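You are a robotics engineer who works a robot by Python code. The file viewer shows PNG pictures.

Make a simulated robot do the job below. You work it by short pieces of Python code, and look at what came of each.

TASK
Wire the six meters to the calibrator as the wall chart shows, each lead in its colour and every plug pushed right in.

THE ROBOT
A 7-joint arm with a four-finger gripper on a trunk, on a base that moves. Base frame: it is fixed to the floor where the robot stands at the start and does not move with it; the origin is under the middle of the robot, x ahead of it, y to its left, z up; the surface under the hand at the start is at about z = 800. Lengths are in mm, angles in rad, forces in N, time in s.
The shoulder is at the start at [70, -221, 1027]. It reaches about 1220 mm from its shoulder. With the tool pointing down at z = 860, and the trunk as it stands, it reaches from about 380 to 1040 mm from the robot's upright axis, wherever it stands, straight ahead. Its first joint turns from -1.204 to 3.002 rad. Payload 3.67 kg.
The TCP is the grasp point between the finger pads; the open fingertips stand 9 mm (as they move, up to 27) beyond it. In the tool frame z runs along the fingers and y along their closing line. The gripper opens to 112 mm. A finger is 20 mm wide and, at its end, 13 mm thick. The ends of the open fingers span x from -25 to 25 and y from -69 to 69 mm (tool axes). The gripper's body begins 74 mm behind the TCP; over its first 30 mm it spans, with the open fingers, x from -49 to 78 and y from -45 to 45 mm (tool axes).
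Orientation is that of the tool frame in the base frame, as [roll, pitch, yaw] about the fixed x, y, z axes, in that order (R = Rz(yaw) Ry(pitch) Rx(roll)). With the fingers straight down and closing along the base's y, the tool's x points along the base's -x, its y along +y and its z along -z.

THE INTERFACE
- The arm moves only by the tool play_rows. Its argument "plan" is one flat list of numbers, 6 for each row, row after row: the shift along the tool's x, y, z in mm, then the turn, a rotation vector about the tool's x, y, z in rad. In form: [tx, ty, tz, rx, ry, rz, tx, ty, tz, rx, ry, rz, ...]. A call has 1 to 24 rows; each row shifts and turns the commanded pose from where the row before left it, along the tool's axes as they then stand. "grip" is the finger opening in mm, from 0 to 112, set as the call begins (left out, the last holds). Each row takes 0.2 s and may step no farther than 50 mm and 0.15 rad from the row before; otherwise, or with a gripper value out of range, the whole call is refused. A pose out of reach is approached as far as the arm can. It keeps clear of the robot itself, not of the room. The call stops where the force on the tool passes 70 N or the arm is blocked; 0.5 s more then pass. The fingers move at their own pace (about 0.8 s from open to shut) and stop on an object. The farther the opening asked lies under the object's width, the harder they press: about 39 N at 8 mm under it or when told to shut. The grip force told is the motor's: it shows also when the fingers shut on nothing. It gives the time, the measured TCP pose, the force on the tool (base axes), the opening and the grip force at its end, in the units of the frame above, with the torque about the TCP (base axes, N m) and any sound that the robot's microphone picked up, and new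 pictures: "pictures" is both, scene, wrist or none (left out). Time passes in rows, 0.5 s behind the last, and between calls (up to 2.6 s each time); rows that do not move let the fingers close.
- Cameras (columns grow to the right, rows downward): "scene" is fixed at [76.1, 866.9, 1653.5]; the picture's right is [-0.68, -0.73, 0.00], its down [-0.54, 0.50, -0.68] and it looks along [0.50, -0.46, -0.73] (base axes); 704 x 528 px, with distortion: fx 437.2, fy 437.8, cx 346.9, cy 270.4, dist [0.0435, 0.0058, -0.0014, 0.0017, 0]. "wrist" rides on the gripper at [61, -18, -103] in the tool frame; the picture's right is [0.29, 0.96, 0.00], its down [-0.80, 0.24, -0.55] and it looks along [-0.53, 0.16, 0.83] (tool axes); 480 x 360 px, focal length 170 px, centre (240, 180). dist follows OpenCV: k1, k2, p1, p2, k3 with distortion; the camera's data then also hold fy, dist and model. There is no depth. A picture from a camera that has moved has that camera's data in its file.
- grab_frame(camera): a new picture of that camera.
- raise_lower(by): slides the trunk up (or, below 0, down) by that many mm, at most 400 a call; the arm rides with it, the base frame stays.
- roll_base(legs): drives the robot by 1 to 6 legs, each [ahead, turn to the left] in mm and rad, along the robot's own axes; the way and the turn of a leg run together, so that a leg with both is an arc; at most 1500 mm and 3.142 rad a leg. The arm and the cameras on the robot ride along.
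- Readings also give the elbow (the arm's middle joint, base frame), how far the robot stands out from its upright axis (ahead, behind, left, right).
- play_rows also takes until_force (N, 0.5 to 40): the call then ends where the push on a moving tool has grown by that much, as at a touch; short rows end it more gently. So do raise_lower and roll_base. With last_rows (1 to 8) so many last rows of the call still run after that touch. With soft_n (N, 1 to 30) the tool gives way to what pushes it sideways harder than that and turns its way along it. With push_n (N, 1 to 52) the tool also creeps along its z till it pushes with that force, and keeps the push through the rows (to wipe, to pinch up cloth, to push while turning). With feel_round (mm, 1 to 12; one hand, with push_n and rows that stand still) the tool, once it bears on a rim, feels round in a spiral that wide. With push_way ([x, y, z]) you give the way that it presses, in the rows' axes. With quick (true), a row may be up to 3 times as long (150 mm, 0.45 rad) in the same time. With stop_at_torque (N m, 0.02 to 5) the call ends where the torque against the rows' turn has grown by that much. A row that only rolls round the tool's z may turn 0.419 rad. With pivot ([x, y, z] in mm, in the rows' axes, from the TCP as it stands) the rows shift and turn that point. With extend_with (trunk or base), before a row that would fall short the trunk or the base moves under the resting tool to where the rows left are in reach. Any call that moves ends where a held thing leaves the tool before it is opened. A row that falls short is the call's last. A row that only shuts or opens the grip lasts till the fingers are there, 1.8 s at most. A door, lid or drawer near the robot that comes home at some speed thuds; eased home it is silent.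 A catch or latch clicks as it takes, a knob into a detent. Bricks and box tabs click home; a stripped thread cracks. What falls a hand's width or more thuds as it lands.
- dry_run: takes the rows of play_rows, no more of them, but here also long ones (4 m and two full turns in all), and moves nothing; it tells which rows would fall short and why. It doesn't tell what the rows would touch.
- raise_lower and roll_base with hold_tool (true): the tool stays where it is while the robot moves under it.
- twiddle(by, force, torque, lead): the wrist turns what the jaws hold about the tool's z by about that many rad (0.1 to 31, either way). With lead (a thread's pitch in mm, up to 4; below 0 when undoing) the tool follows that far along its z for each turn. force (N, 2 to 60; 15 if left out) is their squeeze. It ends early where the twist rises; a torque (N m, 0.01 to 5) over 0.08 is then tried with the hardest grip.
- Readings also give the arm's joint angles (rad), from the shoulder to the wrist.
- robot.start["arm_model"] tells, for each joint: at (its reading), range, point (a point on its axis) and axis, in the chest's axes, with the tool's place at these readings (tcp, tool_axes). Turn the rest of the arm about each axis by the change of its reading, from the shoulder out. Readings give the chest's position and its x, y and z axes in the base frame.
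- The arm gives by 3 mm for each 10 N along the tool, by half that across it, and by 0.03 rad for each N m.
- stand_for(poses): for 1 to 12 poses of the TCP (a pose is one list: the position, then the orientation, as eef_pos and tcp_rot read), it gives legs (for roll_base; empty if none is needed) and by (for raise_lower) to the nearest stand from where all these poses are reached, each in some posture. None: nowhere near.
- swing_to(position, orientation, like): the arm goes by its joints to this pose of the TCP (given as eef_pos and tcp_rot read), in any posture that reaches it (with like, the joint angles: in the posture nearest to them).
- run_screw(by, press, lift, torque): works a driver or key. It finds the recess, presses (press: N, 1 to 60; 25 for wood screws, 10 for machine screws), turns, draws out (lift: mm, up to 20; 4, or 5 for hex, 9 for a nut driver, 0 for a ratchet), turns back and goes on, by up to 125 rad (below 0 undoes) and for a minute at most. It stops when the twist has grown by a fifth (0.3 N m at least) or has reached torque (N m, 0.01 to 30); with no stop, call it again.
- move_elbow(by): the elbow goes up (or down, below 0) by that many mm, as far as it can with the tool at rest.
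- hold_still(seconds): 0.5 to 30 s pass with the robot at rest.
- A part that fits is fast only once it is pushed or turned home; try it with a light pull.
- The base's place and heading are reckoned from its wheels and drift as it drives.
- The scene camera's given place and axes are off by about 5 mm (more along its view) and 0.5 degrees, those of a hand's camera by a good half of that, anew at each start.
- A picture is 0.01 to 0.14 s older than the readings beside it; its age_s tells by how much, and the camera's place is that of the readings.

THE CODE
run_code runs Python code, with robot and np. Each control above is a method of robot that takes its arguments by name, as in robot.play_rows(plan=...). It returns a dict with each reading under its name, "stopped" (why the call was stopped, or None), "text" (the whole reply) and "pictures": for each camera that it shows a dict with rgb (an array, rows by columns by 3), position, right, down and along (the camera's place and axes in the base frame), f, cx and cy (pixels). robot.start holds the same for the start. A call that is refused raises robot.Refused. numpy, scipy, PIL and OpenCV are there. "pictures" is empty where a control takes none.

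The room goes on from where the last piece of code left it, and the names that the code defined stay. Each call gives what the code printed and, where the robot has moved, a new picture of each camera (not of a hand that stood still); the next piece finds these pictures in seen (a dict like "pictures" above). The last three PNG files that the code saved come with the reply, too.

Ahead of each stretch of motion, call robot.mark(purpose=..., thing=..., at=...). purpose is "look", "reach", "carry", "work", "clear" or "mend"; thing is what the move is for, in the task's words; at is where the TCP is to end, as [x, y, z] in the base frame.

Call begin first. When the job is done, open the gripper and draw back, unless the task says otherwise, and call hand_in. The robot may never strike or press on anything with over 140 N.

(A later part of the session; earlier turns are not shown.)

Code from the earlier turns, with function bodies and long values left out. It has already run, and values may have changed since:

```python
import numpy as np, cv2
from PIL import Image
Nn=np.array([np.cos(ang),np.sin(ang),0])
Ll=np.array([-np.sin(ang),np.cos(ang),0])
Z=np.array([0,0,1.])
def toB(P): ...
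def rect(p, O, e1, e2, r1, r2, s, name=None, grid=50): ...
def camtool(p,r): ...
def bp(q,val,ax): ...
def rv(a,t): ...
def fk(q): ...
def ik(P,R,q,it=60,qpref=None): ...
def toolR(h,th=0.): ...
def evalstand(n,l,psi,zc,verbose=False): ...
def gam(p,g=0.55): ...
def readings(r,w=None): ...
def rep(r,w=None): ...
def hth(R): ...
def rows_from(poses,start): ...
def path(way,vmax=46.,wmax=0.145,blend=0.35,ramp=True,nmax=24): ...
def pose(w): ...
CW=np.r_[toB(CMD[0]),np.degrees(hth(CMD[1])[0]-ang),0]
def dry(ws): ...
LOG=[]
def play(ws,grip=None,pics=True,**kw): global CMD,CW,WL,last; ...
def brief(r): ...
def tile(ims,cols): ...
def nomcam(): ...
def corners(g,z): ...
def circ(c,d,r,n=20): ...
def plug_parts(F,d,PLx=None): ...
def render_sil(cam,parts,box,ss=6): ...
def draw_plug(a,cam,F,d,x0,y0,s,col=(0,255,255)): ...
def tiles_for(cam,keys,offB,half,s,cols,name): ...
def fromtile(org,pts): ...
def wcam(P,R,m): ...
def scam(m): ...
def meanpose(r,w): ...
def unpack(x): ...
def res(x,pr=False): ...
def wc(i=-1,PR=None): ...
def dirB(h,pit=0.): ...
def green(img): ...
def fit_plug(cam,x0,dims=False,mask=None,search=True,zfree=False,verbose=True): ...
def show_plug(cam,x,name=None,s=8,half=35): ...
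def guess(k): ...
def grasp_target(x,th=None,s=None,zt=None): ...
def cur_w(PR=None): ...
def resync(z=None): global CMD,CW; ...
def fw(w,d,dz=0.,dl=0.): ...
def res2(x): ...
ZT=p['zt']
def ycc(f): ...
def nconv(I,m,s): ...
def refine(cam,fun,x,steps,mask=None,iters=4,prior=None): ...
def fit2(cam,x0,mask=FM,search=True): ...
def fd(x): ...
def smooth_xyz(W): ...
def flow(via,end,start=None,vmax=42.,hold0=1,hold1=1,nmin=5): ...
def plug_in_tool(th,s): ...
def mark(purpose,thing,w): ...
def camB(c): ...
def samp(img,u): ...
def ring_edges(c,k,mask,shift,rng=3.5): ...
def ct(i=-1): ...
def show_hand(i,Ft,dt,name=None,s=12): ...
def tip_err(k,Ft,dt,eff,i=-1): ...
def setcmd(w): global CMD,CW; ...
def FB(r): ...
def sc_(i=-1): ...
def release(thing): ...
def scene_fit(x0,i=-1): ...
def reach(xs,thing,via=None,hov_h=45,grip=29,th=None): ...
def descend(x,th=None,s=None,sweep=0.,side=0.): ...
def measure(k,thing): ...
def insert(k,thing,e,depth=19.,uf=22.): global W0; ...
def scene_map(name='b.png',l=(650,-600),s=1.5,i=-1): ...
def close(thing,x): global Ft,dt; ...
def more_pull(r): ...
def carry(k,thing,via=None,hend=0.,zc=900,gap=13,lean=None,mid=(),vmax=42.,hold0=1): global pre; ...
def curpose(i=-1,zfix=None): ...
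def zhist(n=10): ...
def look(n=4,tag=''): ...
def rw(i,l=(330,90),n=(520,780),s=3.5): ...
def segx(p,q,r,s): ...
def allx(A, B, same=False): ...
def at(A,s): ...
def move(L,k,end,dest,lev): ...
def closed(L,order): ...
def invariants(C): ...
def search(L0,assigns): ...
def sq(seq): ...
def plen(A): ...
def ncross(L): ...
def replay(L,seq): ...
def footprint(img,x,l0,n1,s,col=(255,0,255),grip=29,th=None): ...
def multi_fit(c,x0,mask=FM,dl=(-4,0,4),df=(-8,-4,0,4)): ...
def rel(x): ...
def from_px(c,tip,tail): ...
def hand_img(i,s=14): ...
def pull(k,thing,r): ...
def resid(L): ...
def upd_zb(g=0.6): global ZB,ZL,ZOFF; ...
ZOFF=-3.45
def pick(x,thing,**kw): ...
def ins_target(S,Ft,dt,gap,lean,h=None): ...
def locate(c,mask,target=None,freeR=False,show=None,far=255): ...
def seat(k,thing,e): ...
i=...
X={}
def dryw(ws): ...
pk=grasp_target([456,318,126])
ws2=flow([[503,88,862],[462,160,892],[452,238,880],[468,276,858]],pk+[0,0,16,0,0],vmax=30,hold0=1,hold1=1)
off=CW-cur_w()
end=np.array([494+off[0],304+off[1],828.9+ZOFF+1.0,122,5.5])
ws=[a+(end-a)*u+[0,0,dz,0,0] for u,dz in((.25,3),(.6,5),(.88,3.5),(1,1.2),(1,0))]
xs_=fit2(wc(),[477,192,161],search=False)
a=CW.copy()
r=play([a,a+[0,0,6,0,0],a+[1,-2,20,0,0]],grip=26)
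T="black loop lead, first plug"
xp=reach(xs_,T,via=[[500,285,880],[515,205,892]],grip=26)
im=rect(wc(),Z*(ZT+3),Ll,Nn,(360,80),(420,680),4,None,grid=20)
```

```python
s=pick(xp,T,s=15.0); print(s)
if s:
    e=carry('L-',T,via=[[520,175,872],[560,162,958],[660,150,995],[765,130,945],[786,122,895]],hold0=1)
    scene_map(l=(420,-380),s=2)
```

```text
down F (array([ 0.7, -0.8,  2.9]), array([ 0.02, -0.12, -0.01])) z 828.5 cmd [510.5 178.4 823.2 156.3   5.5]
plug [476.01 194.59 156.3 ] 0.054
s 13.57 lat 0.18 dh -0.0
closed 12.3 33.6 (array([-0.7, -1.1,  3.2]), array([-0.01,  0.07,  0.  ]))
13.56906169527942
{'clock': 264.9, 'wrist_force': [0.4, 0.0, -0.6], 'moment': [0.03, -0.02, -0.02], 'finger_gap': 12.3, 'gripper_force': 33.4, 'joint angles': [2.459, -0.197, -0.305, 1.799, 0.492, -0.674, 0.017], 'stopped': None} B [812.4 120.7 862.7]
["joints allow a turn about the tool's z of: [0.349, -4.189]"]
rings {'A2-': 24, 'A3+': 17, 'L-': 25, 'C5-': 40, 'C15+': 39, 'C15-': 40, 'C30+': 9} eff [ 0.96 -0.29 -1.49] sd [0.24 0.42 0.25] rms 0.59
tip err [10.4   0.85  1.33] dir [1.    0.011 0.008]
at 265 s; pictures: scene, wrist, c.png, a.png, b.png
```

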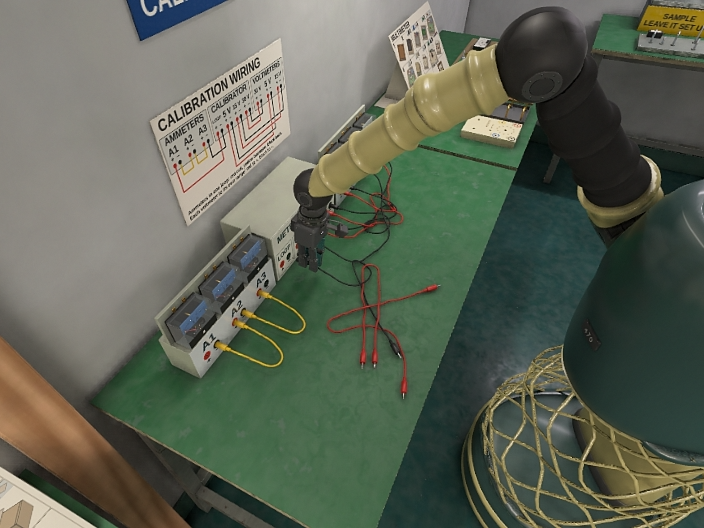

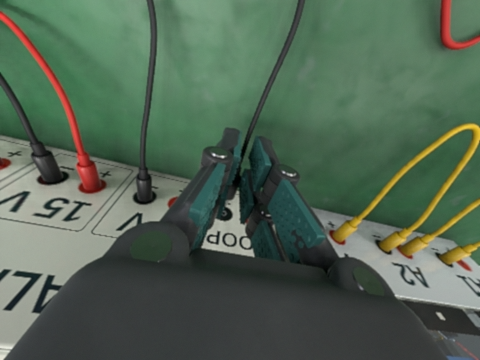

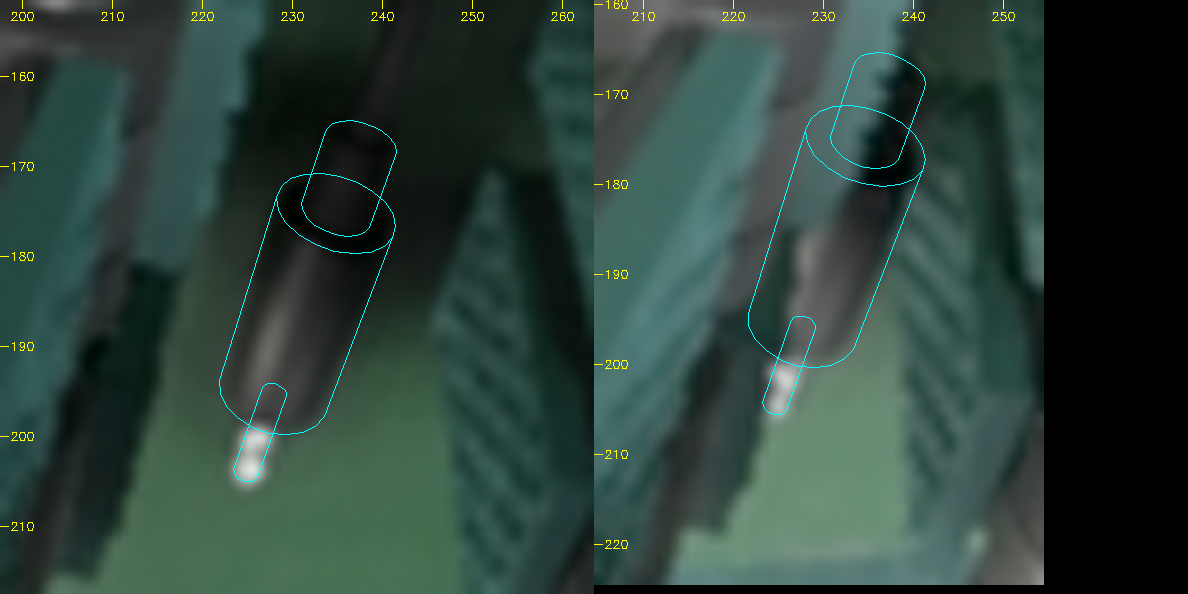

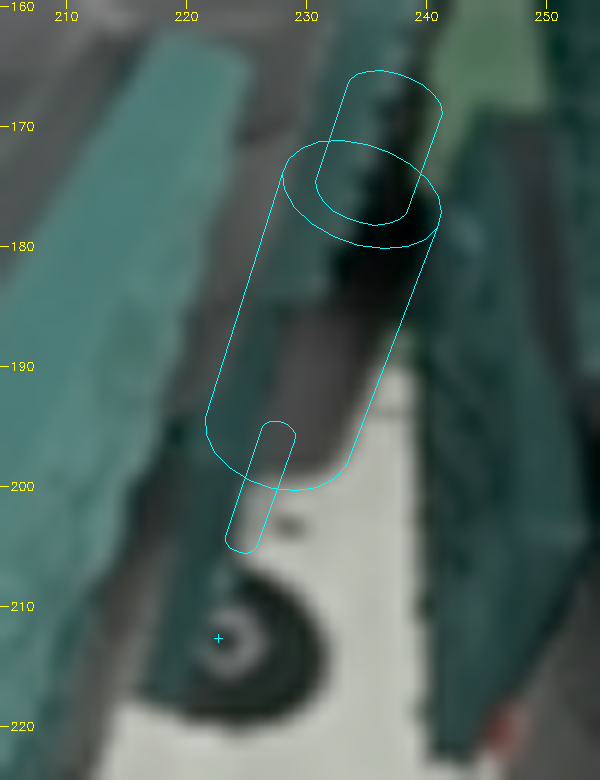

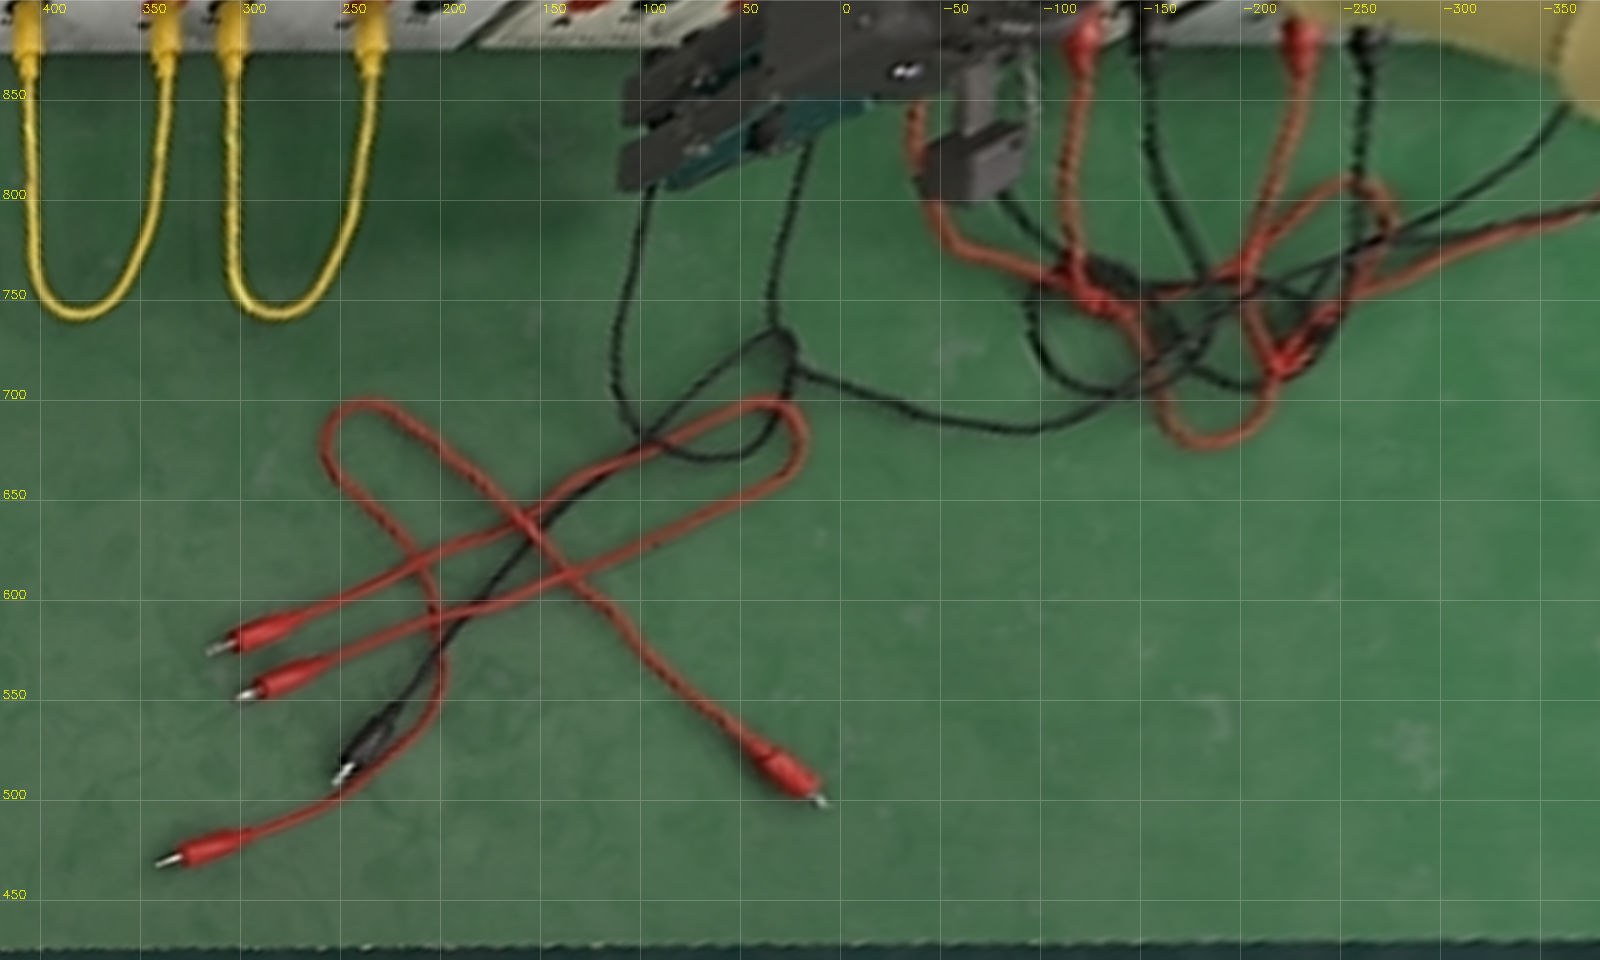

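```python
ok=seat('L-',T,e)
print(ok)
if ok:
    release(T); look(4,'released')
scene_map(l=(420,-380),s=2)
for k,x0 in dict(R1a=[579,305,112],R1b=[555,292,113]).items():
    X[k]=fit2(sc_(),x0,search=False)
i=[j for j,g in enumerate(LOG) if g['tag']=='R2b parked'][-1]
for k in('R1a','R1b'): X[k+'w']=fit2(wc(i),X[k],search=False)
```

```text
push (array([-17.7,   0.8,   0.8]), array([ 0.03,  0.41, -0.03])) heard ['heard: snap']
depth [16.8 -1.7  5.   0.2 -0.7]
pull (array([ 5.5,  1. , -1.6]), array([ 0.03, -0.01,  0.01])) []
rings {'A2+': 14, 'A2-': 28, 'A3+': 33, 'A3-': 22, 'C5+': 29, 'C5-': 40, 'C15+': 39, 'C15-': 40} eff [ 1.23  0.31 -0.64] sd [0.24 0.37 0.24] rms 0.63
seated [-13.56  -0.28  -0.75]
True
Traceback (most recent call last):
  File "code108", line 7, in <module>
    X[k]=fit2(sc_(),x0,search=False)
         ~~~~^^^^^^^^^^^^^^^^^^^^^^^
  File "code22", line 35, in fit2
    x,e=refine(cam,lambda x:(frB([x[0],x[1],ZT+PL['rb']]),dirB(x[2]),PL),x,[.25,.25,.8],mask); print('plug',x.round(2),round(e,3)); return x
        ~~~~~~^^^^^^^^^^^^^^^^^^^^^^^^^^^^^^^^^^^^^^^^^^^^^^^^^^^^^^^^^^^^^^^^^^^^^^^^^^^^^^^
  File "code22", line 21, in refine
    bg=nconv(I,(cv2.dilate(al,K(5))==0)&M,1.2); inner=(cv2.erode((b>.5).astype(np.uint8),K(3))>0)&M
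               ~~~~~~~~~~~~~~~~~~~~~~~~^~
ValueError: operands could not be broadcast together with shapes (44,30) (24,30)
at 270 s; pictures: scene, wrist, c.png, b.png
```

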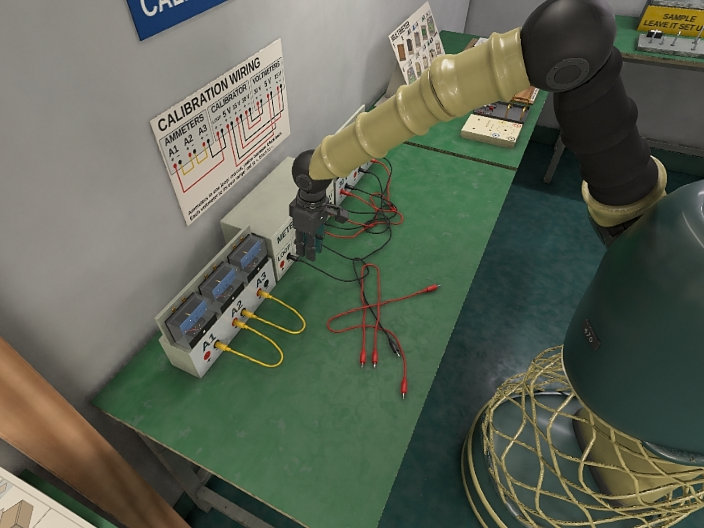

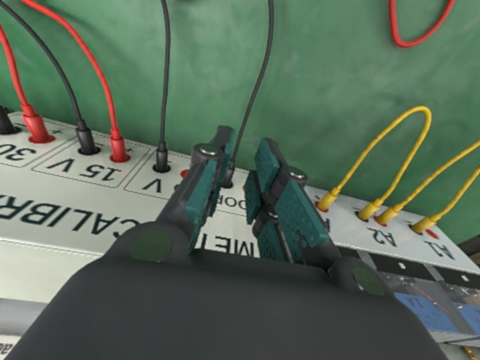

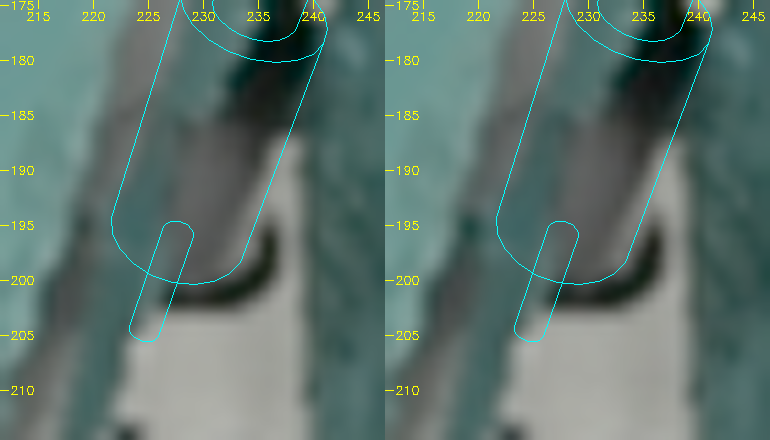

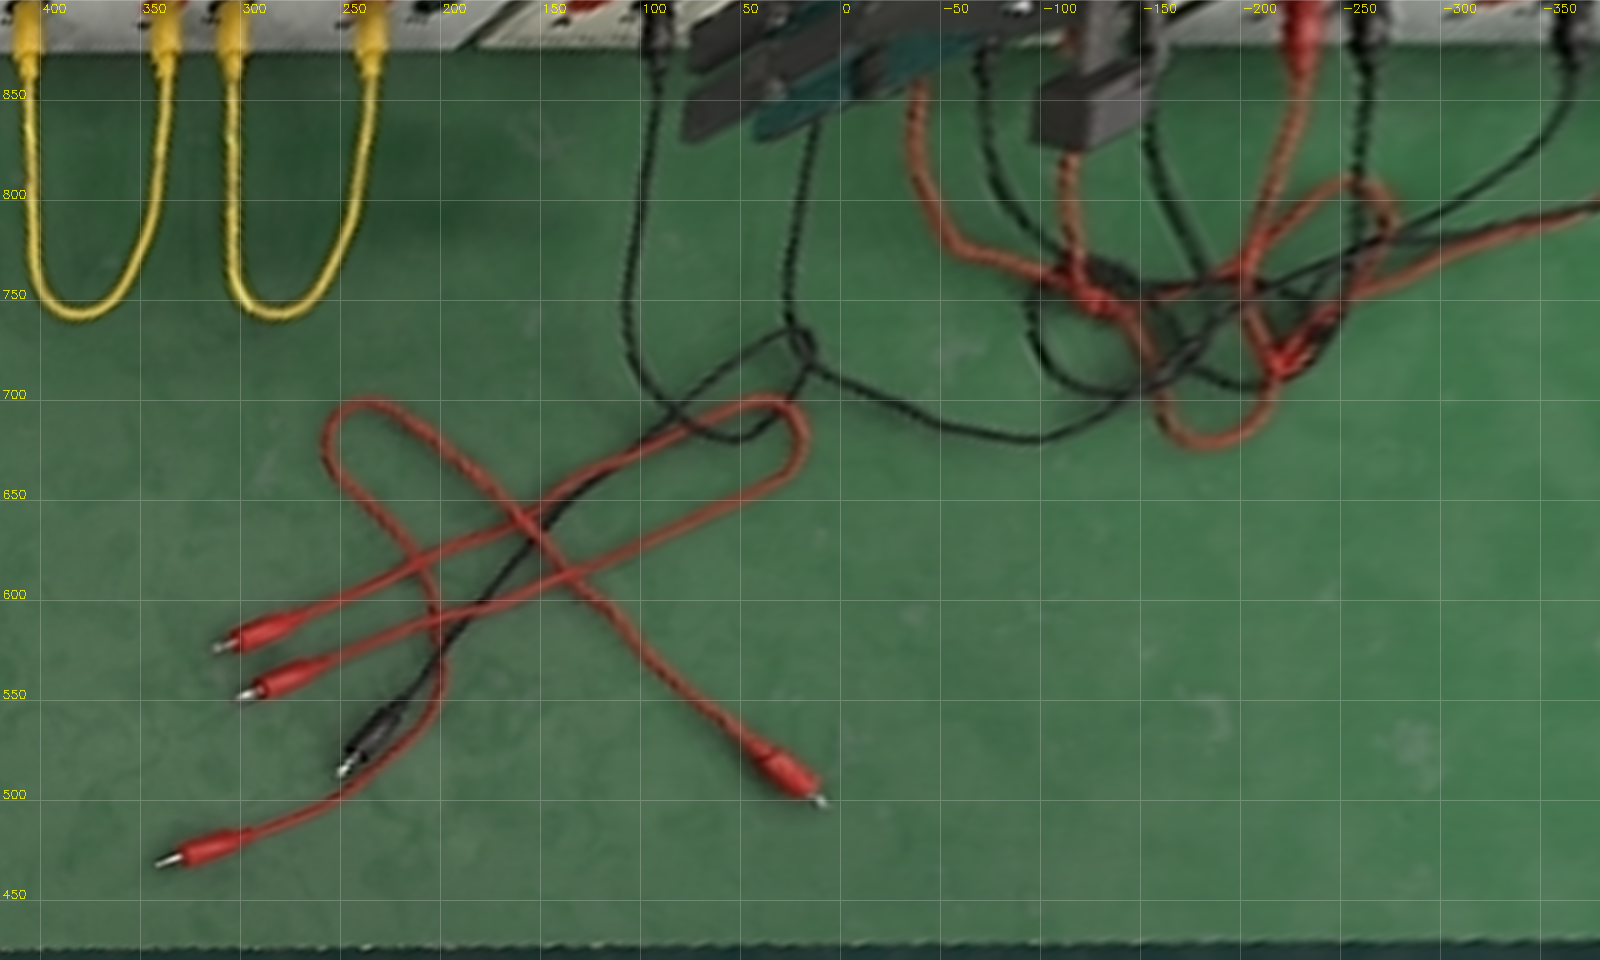

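```python
i=[j for j,g in enumerate(LOG) if g['tag']=='R2b parked'][-1]
for k,x0 in dict(R1a=[579,305,112],R1b=[555,292,113]).items():
    X[k]=fit2(sc_(),x0,mask=None,search=False); X[k+'0']=fit2(sc_(i),x0,mask=None,search=False); X[k+'w']=fit2(wc(i),x0,search=False)
XA=X['R1aw']+X['R1a']-X['R1a0']; XB=X['R1bw']+X['R1b']-X['R1b0']; print(XA,XB)
def latd(x,p): h=np.radians(x[2]); d=np.array(p[:2])-x[:2]; return d@[np.cos(h),np.sin(h)], d@[-np.sin(h),np.cos(h)]
print(latd(XB,XA))
T="red lead for 5 V, first plug"
xp=reach(XB,T,via=[[765,135,925],[610,232,910]],grip=29)
im=rect(wc(),Z*(ZT+3),Ll,Nn,(380,140),(460,680),5,None,grid=20); footprint(im,xp,380,680,5,grip=18); Image.fromarray(im).save('b.png')
```

```text
plug [579.23 303.56 111.79] 0.1
plug [578.51 304.54 111.29] 0.115
plug [577.83 304.47 111.86] 0.051
plug [555.26 290.71 112.98] 0.101
plug [555.05 291.49 113.8 ] 0.107
plug [554.39 292.14 113.63] 0.044
[578.55096174 303.49065384 112.36813544] [554.59943668 291.36402218 112.80626777]
(np.float64(1.894576114666172), np.float64(-26.779494570810552))
{'clock': 273.6, 'wrist_force': [0.4, 0.5, -0.1], 'moment': [0.01, 0.0, 0.01], 'finger_gap': 28.6, 'gripper_force': 0.0, 'joint angles': [2.655, 0.002, 0.297, 2.073, -0.103, -0.571, -1.1], 'stopped': None} B [574.3 252.3 878.9]
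["joints allow a turn about the tool's z of: [1.222, -2.793]"]
plug [554.96 291.35 112.65] 0.052
corr [ -2.6  -0.3 -49.9   0.1   0.4]
at 274 s; pictures: scene, wrist, a.png, b.png
```

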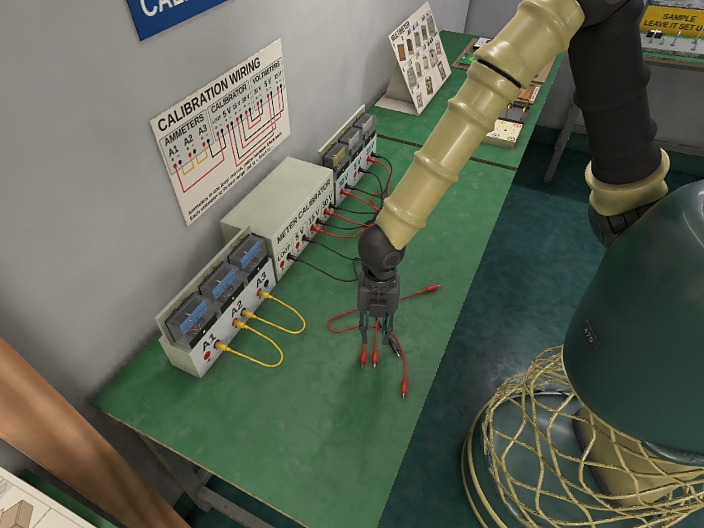

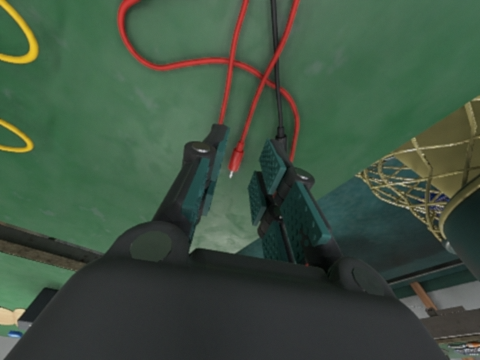

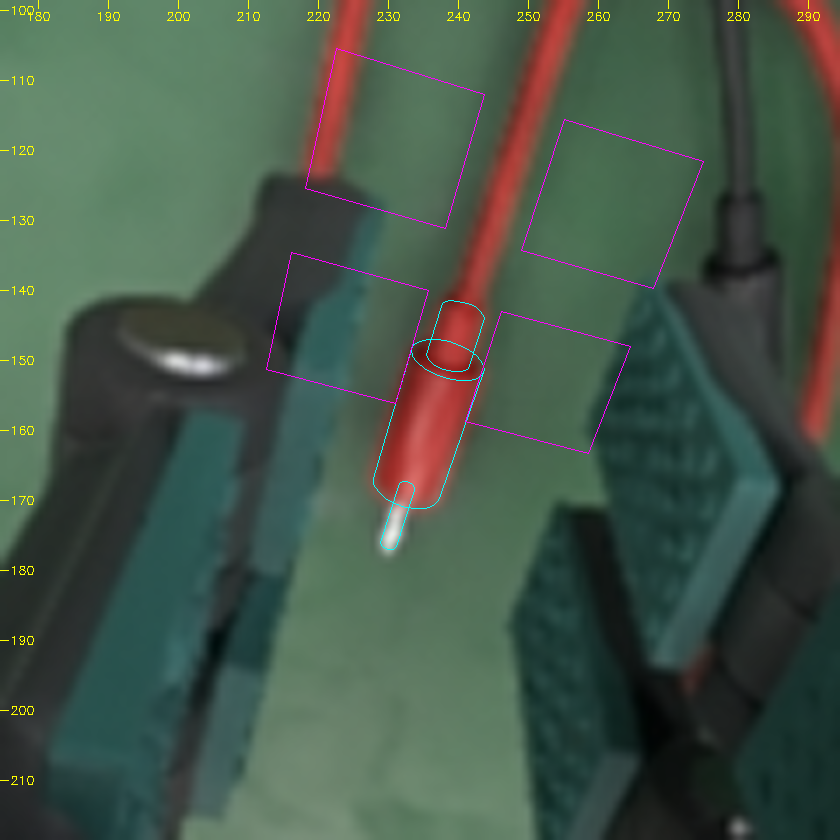

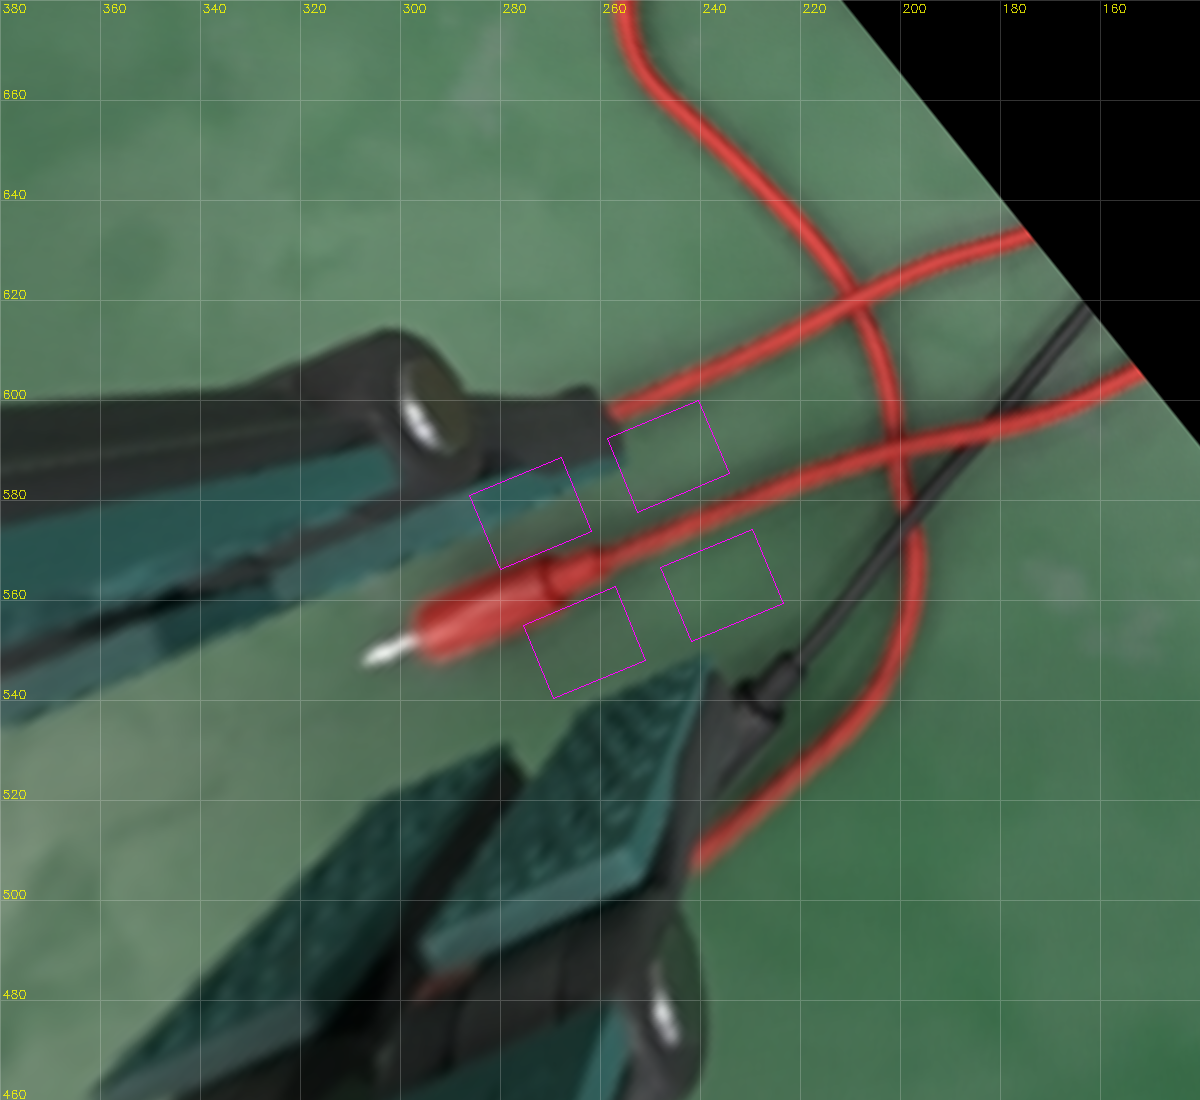

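```python
def pick_n(x,thing,grip=20,side=0.,s=15.,uf=9.):
    off=CW-cur_w(); off[2]=ZOFF; off[4]=0
    g=fw(grasp_target(x,s=s),0,0,side)+off; a=CW.copy(); H=a[2]-g[2]; ws=[]
    for f,u in((.88,.35),(.66,.8),(.46,1),(.33,1)):
        w=a+(g-a)*u; w[2]=g[2]+H*f; ws.append(w)
    play(ws,grip=grip)
    r=play([g+[0,0,dz,0,0] for dz in(10,5,1.5,0)],until_force=uf)
    print('down F',FB(r),'z',toB(r['eef_pos'])[2].round(1),'cmd',g.round(1),r['finger_gap'])
    if r['stopped']:
        look(3,'odd'); w=cur_w(); q=g.copy(); q[2]=w[2]+ZOFF; setcmd(q); return None
    if r['wrist_force'][2]<0.6:
        r=play([fw(CW,0,-1.0)]); print('lower',FB(r))
    if not 0.3<r['wrist_force'][2]<8.5: print('odd touch'); look(3,'odd'); return None
    return close(thing,x)
s=pick_n(xp,T,grip=20,side=3.0,s=15.2); print(s)
```

```text
down F (array([0.7, 0.8, 3.2]), array([-0.06, -0.06,  0.03])) z 829.7 cmd [565.8 250.6 823.8 112.9   5.5] 20.0
plug [554.87 291.58 113.06] 0.076
s 16.17 lat -3.43 dh 0.0
closed 12.5 29.2 (array([-0.8,  0.5,  0.9]), array([0.05, 0.05, 0.  ]))
16.16547093371134
at 277 s; pictures: scene, wrist, c.png
```

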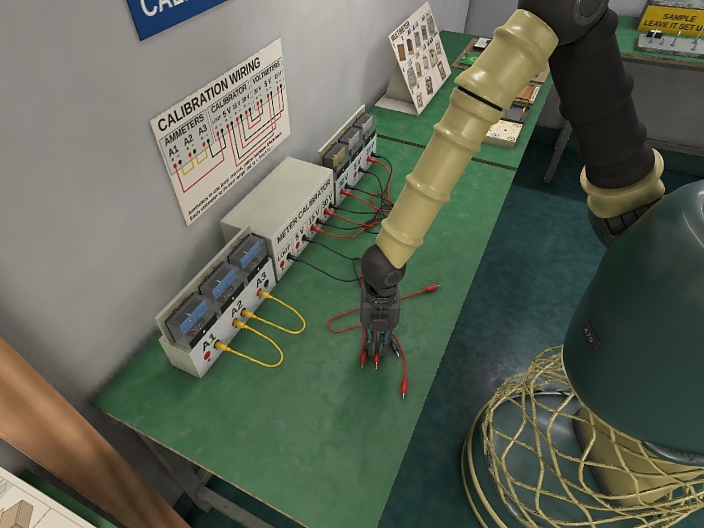

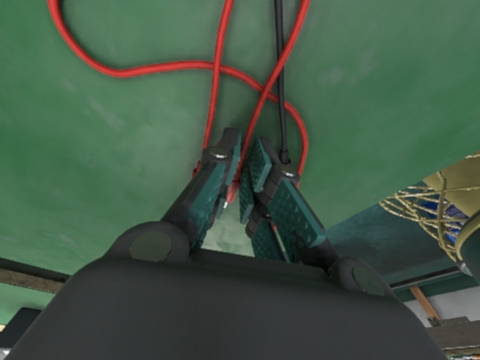

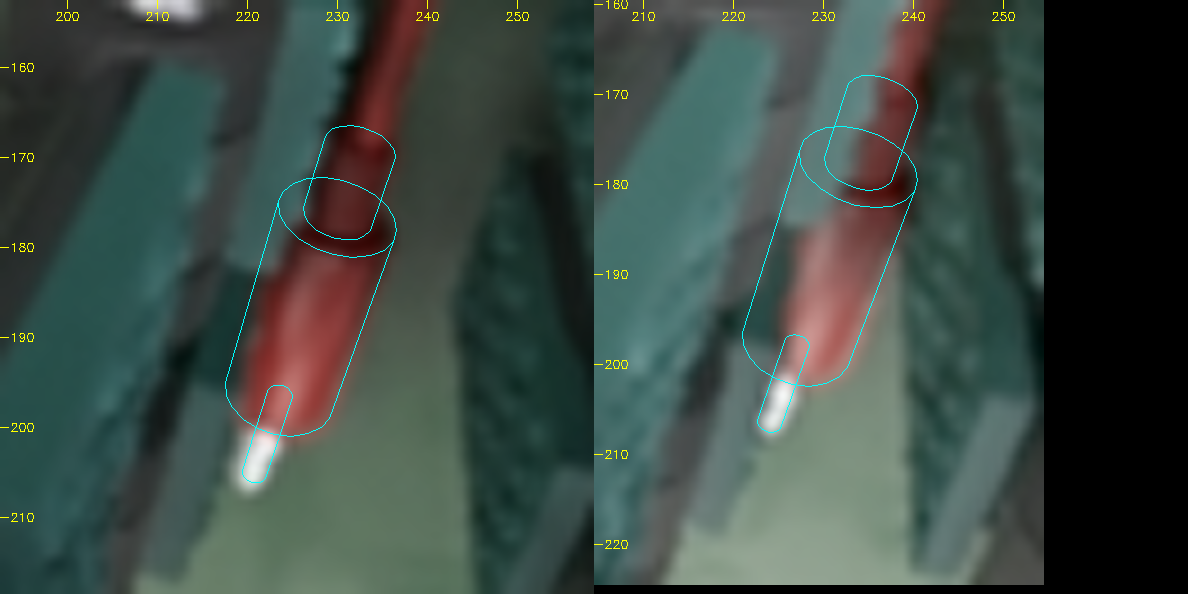

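```python
e=carry('C5+',T,via=[[572,245,875],[600,170,985],[655,30,1035],[725,10,1000],[772,62,935],[786,75,895]],hold0=2)
scene_map(l=(420,-380),s=2)
```

```text
{'clock': 281.4, 'wrist_force': [1.0, 0.6, -0.3], 'moment': [0.02, -0.02, -0.02], 'finger_gap': 12.5, 'gripper_force': 29.3, 'joint angles': [2.464, -0.201, -0.379, 1.852, 0.583, -0.667, -0.117], 'stopped': None} B [809.2  75.1 863. ]
["joints allow a turn about the tool's z of: [0.349, -4.189]"]
rings {'A3+': 30, 'A3-': 48, 'C5+': 25, 'C15+': 38, 'C15-': 40, 'C30+': 39, 'C30-': 22} eff [ 0.67  0.45 -1.88] sd [0.26 0.46 0.29] rms 0.49
tip err [10.46 -0.35  0.9 ] dir [1.    0.006 0.017]
at 281 s; pictures: scene, wrist, a.png, b.png
```

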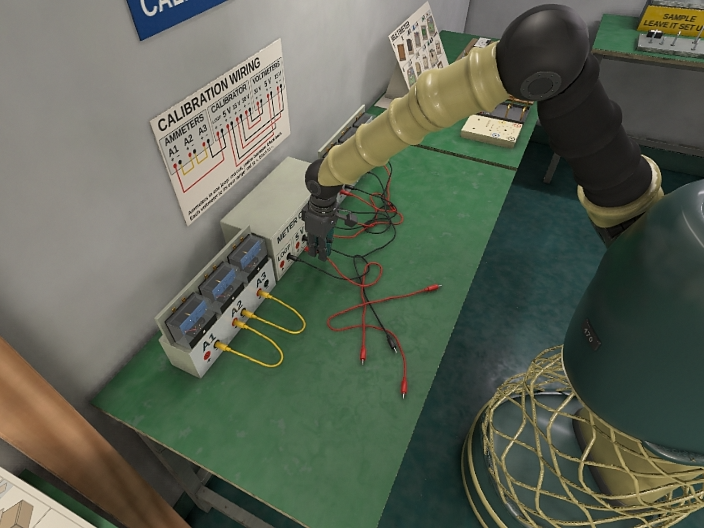

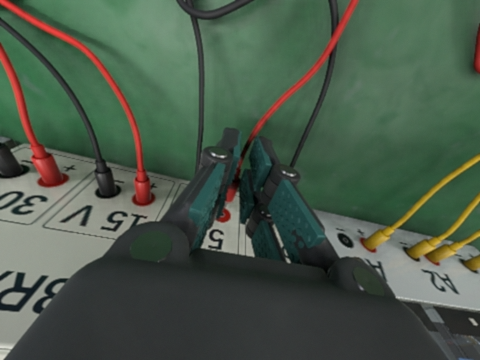

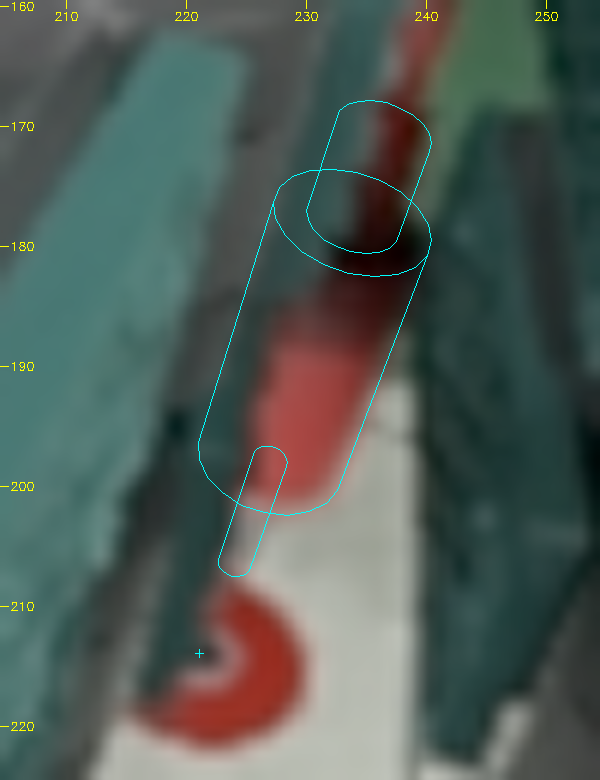

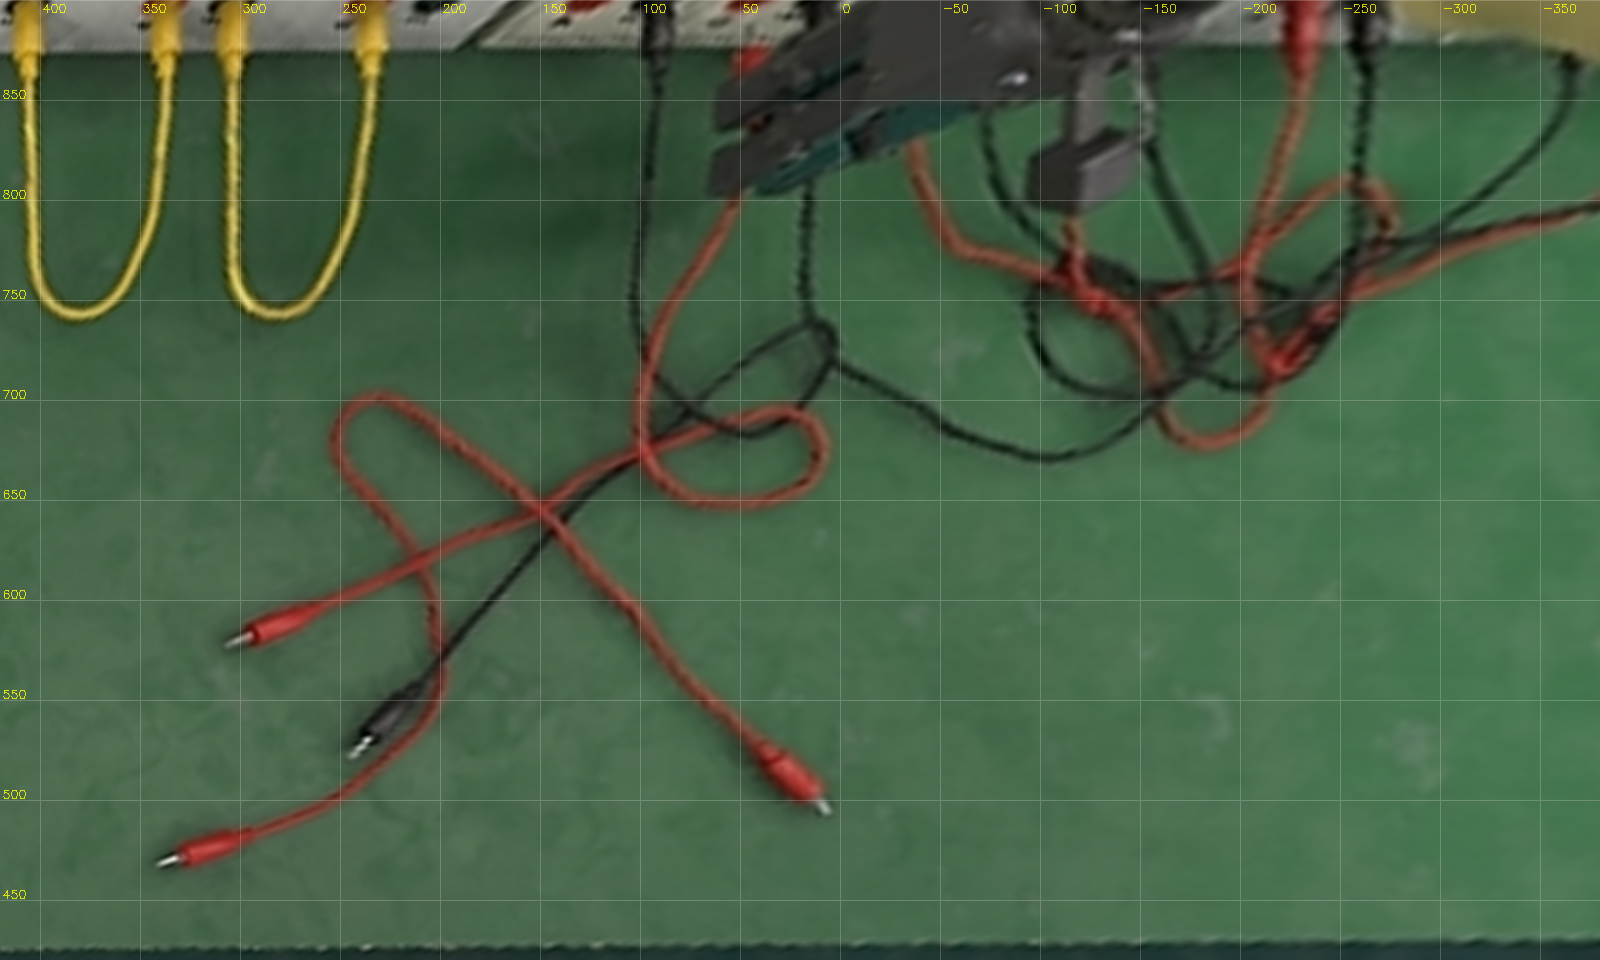

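```python
ok=seat('C5+',T,e)
print(ok)
if ok:
    release(T); look(4,'released')
scene_map(l=(520,-280),s=2)
```

```text
push (array([-14.3,   0.6,   0.5]), array([0.02, 0.33, 0.03])) heard ['heard: snap']
depth [17.6 -0.7  6.1  0.2 -0.8]
pull (array([ 2.4, -0.2,  0. ]), array([-0.01, -0.03, -0.02])) []
rings {'A3+': 33, 'A3-': 48, 'C15+': 39, 'C15-': 40, 'C30+': 39, 'C30-': 20} eff [ 1.16 -0.31 -1.31] sd [0.25 0.49 0.25] rms 0.53
seated [-14.01   0.88  -0.56]
True
at 286 s; pictures: scene, wrist, c.png, b.png
```

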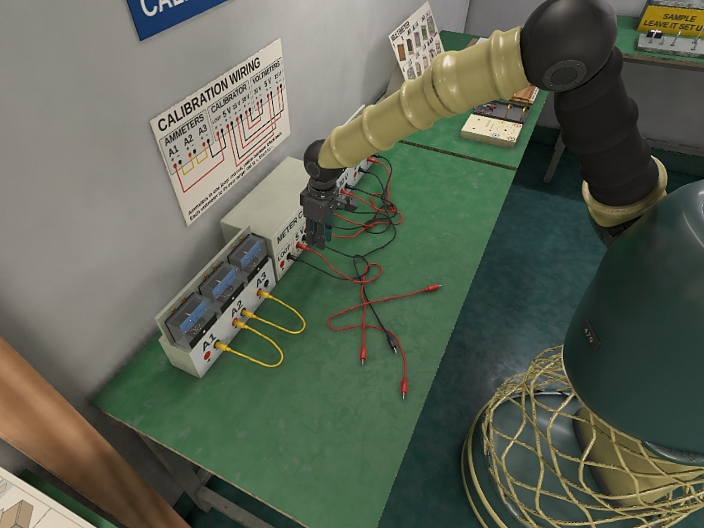

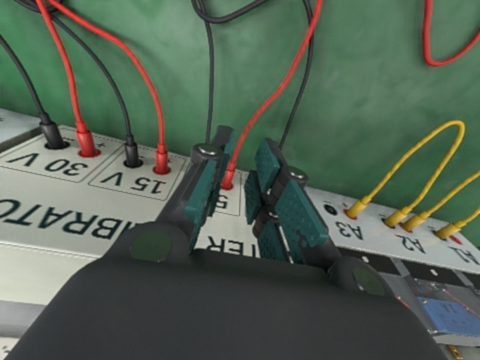

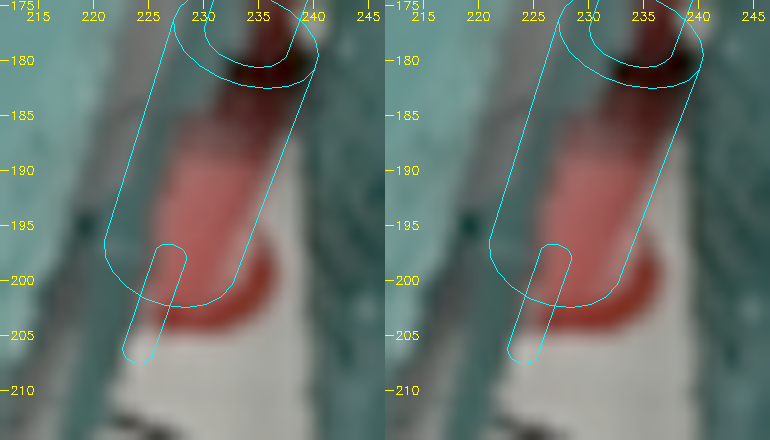

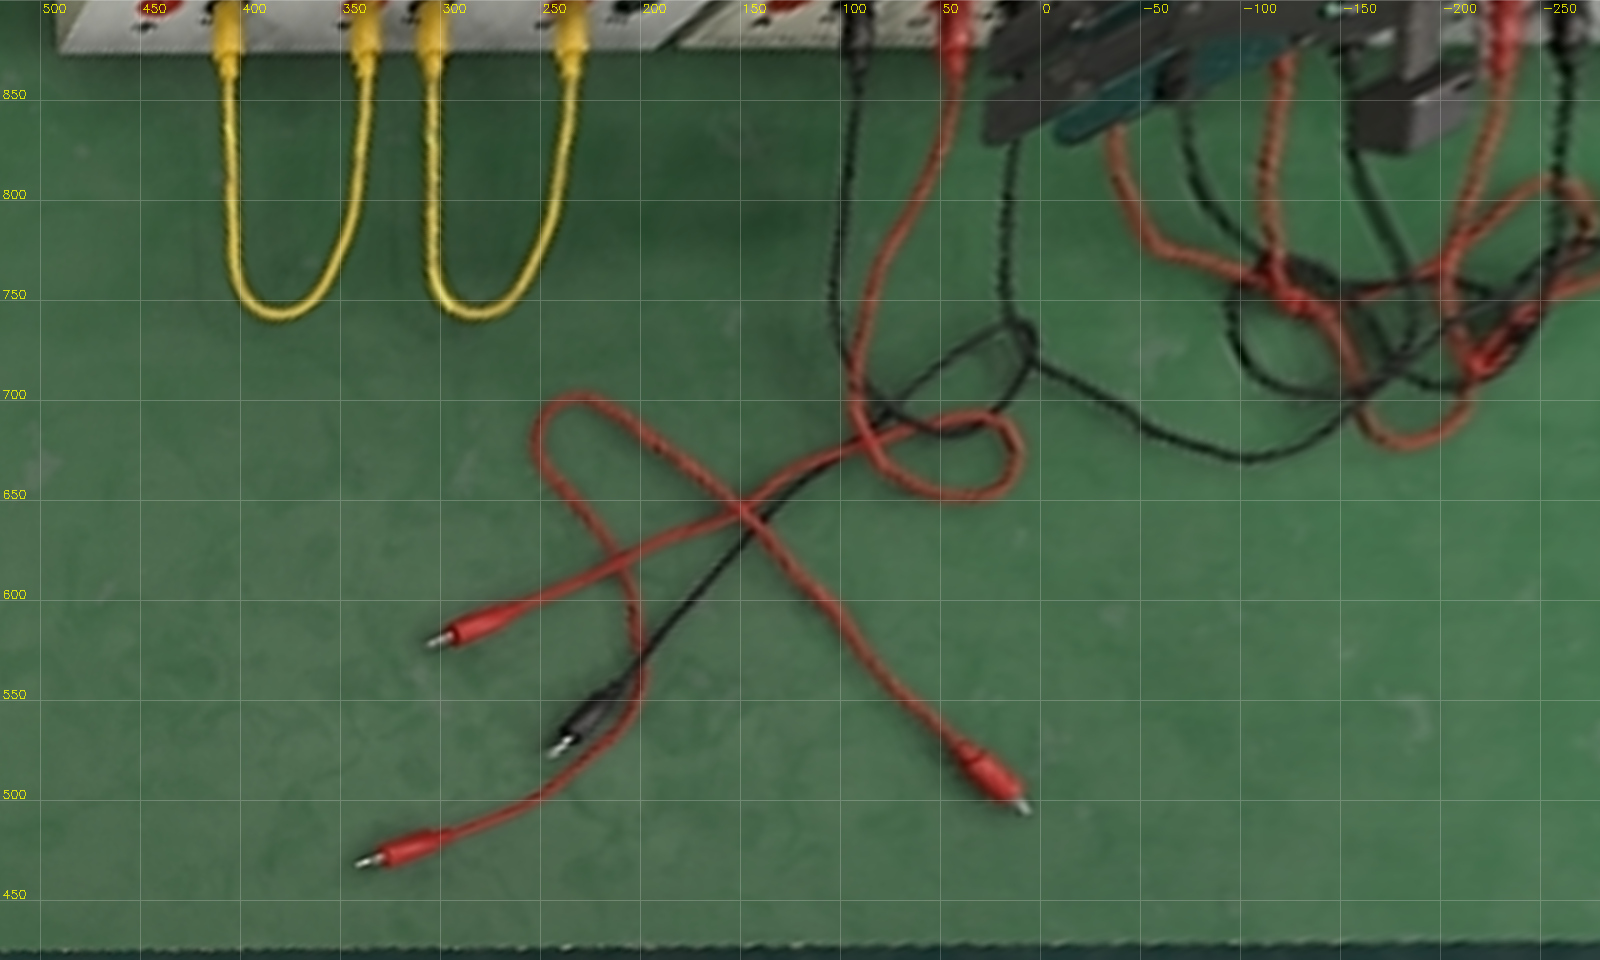

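```python
T="red loop lead, first plug"
xs_=fit2(sc_(),[504,16,-136],mask=None,search=False); xs_[:2]+=[-2,1]
xp=reach(xs_,T,via=[[760,72,930],[580,50,912]],grip=29)
```

```text
plug [ 504.07   16.44 -136.36] 0.121
{'clock': 290.2, 'wrist_force': [0.7, -0.3, -0.7], 'moment': [0.0, 0.01, -0.02], 'finger_gap': 28.9, 'gripper_force': 0.0, 'joint angles': [2.82, -0.258, -0.126, 2.368, 0.443, -0.618, 2.461], 'stopped': None} B [536.7  46.9 880.3]
["joints allow a turn about the tool's z of: [0.0, -6.283]"]
plug [ 501.85   17.68 -133.67] 0.054
corr [ -4.9   0.9 -51.3   2.7  -0.2]
at 290 s; pictures: scene, wrist, a.png
```

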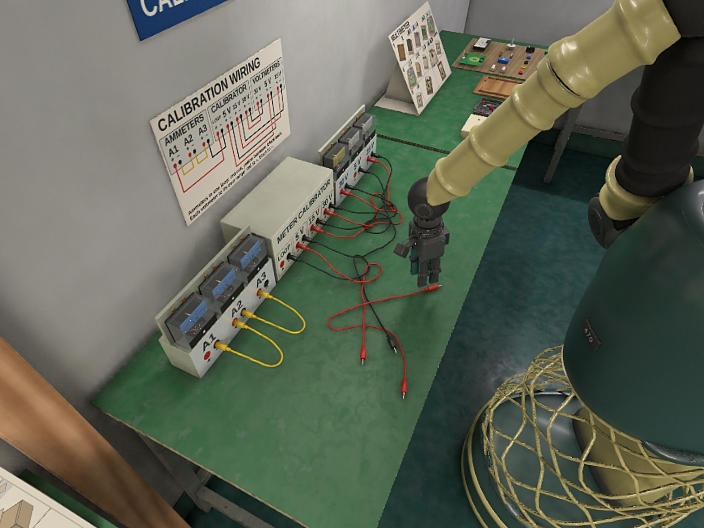

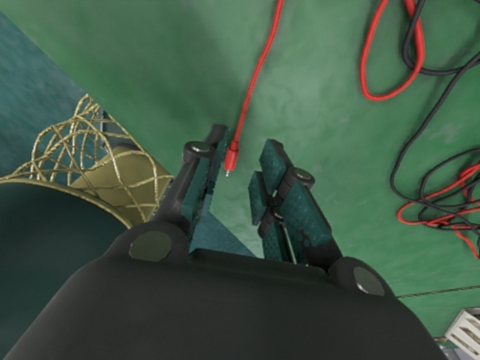

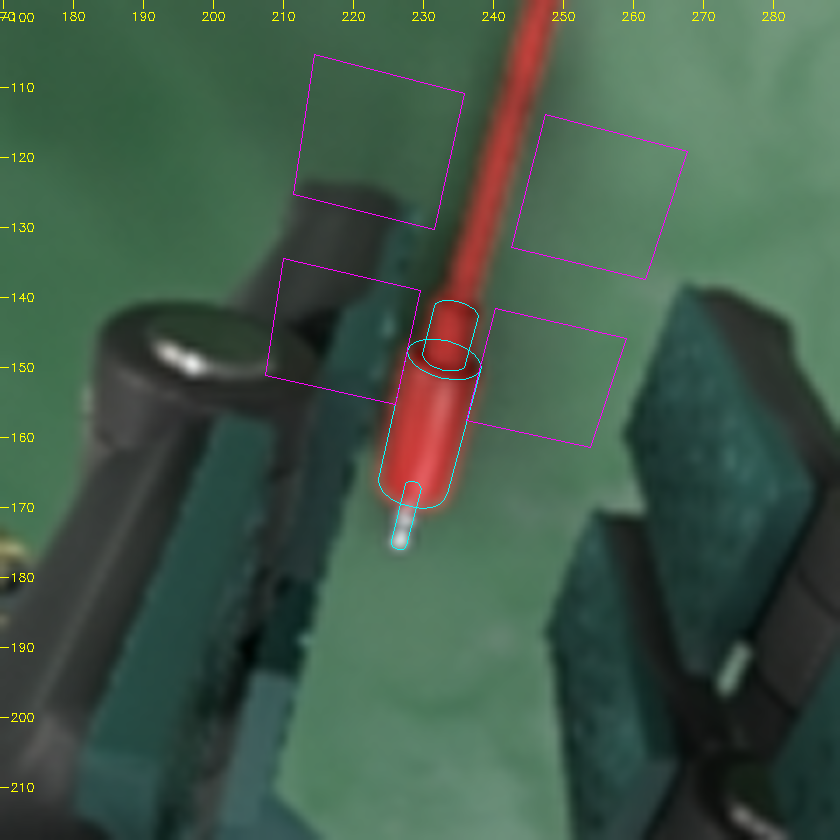

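```python
s=pick(xp,T,s=14.9); print(s)
if s:
    e=carry('A1+',T,via=[[535,50,878],[580,105,1000],[670,210,1085],[745,370,1015],[782,451,920]],hold0=2,vmax=44)
    scene_map(l=(520,-280),s=2)
```

```text
down F (array([ 0. , -0.4,  6.8]), array([ 0.13, -0.04, -0.01])) z 830.4 cmd [ 527.9   47.6  822.5 -133.7    5.5]
plug [ 502.89   17.6  -133.45] 0.054
s 12.63 lat 0.79 dh 0.1
closed 12.3 31.5 (array([-1.6, -0. ,  4.2]), array([-0.02,  0.08,  0.01]))
12.625175287791665
{'clock': 297.5, 'wrist_force': [0.2, -0.2, 0.0], 'moment': [0.03, -0.02, 0.0], 'finger_gap': 12.3, 'gripper_force': 31.4, 'joint angles': [2.189, -0.101, 0.34, 1.182, -0.363, -0.979, 0.983], 'stopped': None} B [809.  455.8 864.9]
["joints allow a turn about the tool's z of: [1.92, -4.363]"]
rings {'A1+': 22, 'A2+': 32, 'A2-': 25, 'A3+': 19} eff [-0.25  0.19 -1.02] sd [0.44 0.45 0.36] rms 0.33
tip err [11.06 -0.69 -0.58] dir [1.    0.006 0.008]
at 298 s; pictures: scene, wrist, c.png, a.png, b.png
```

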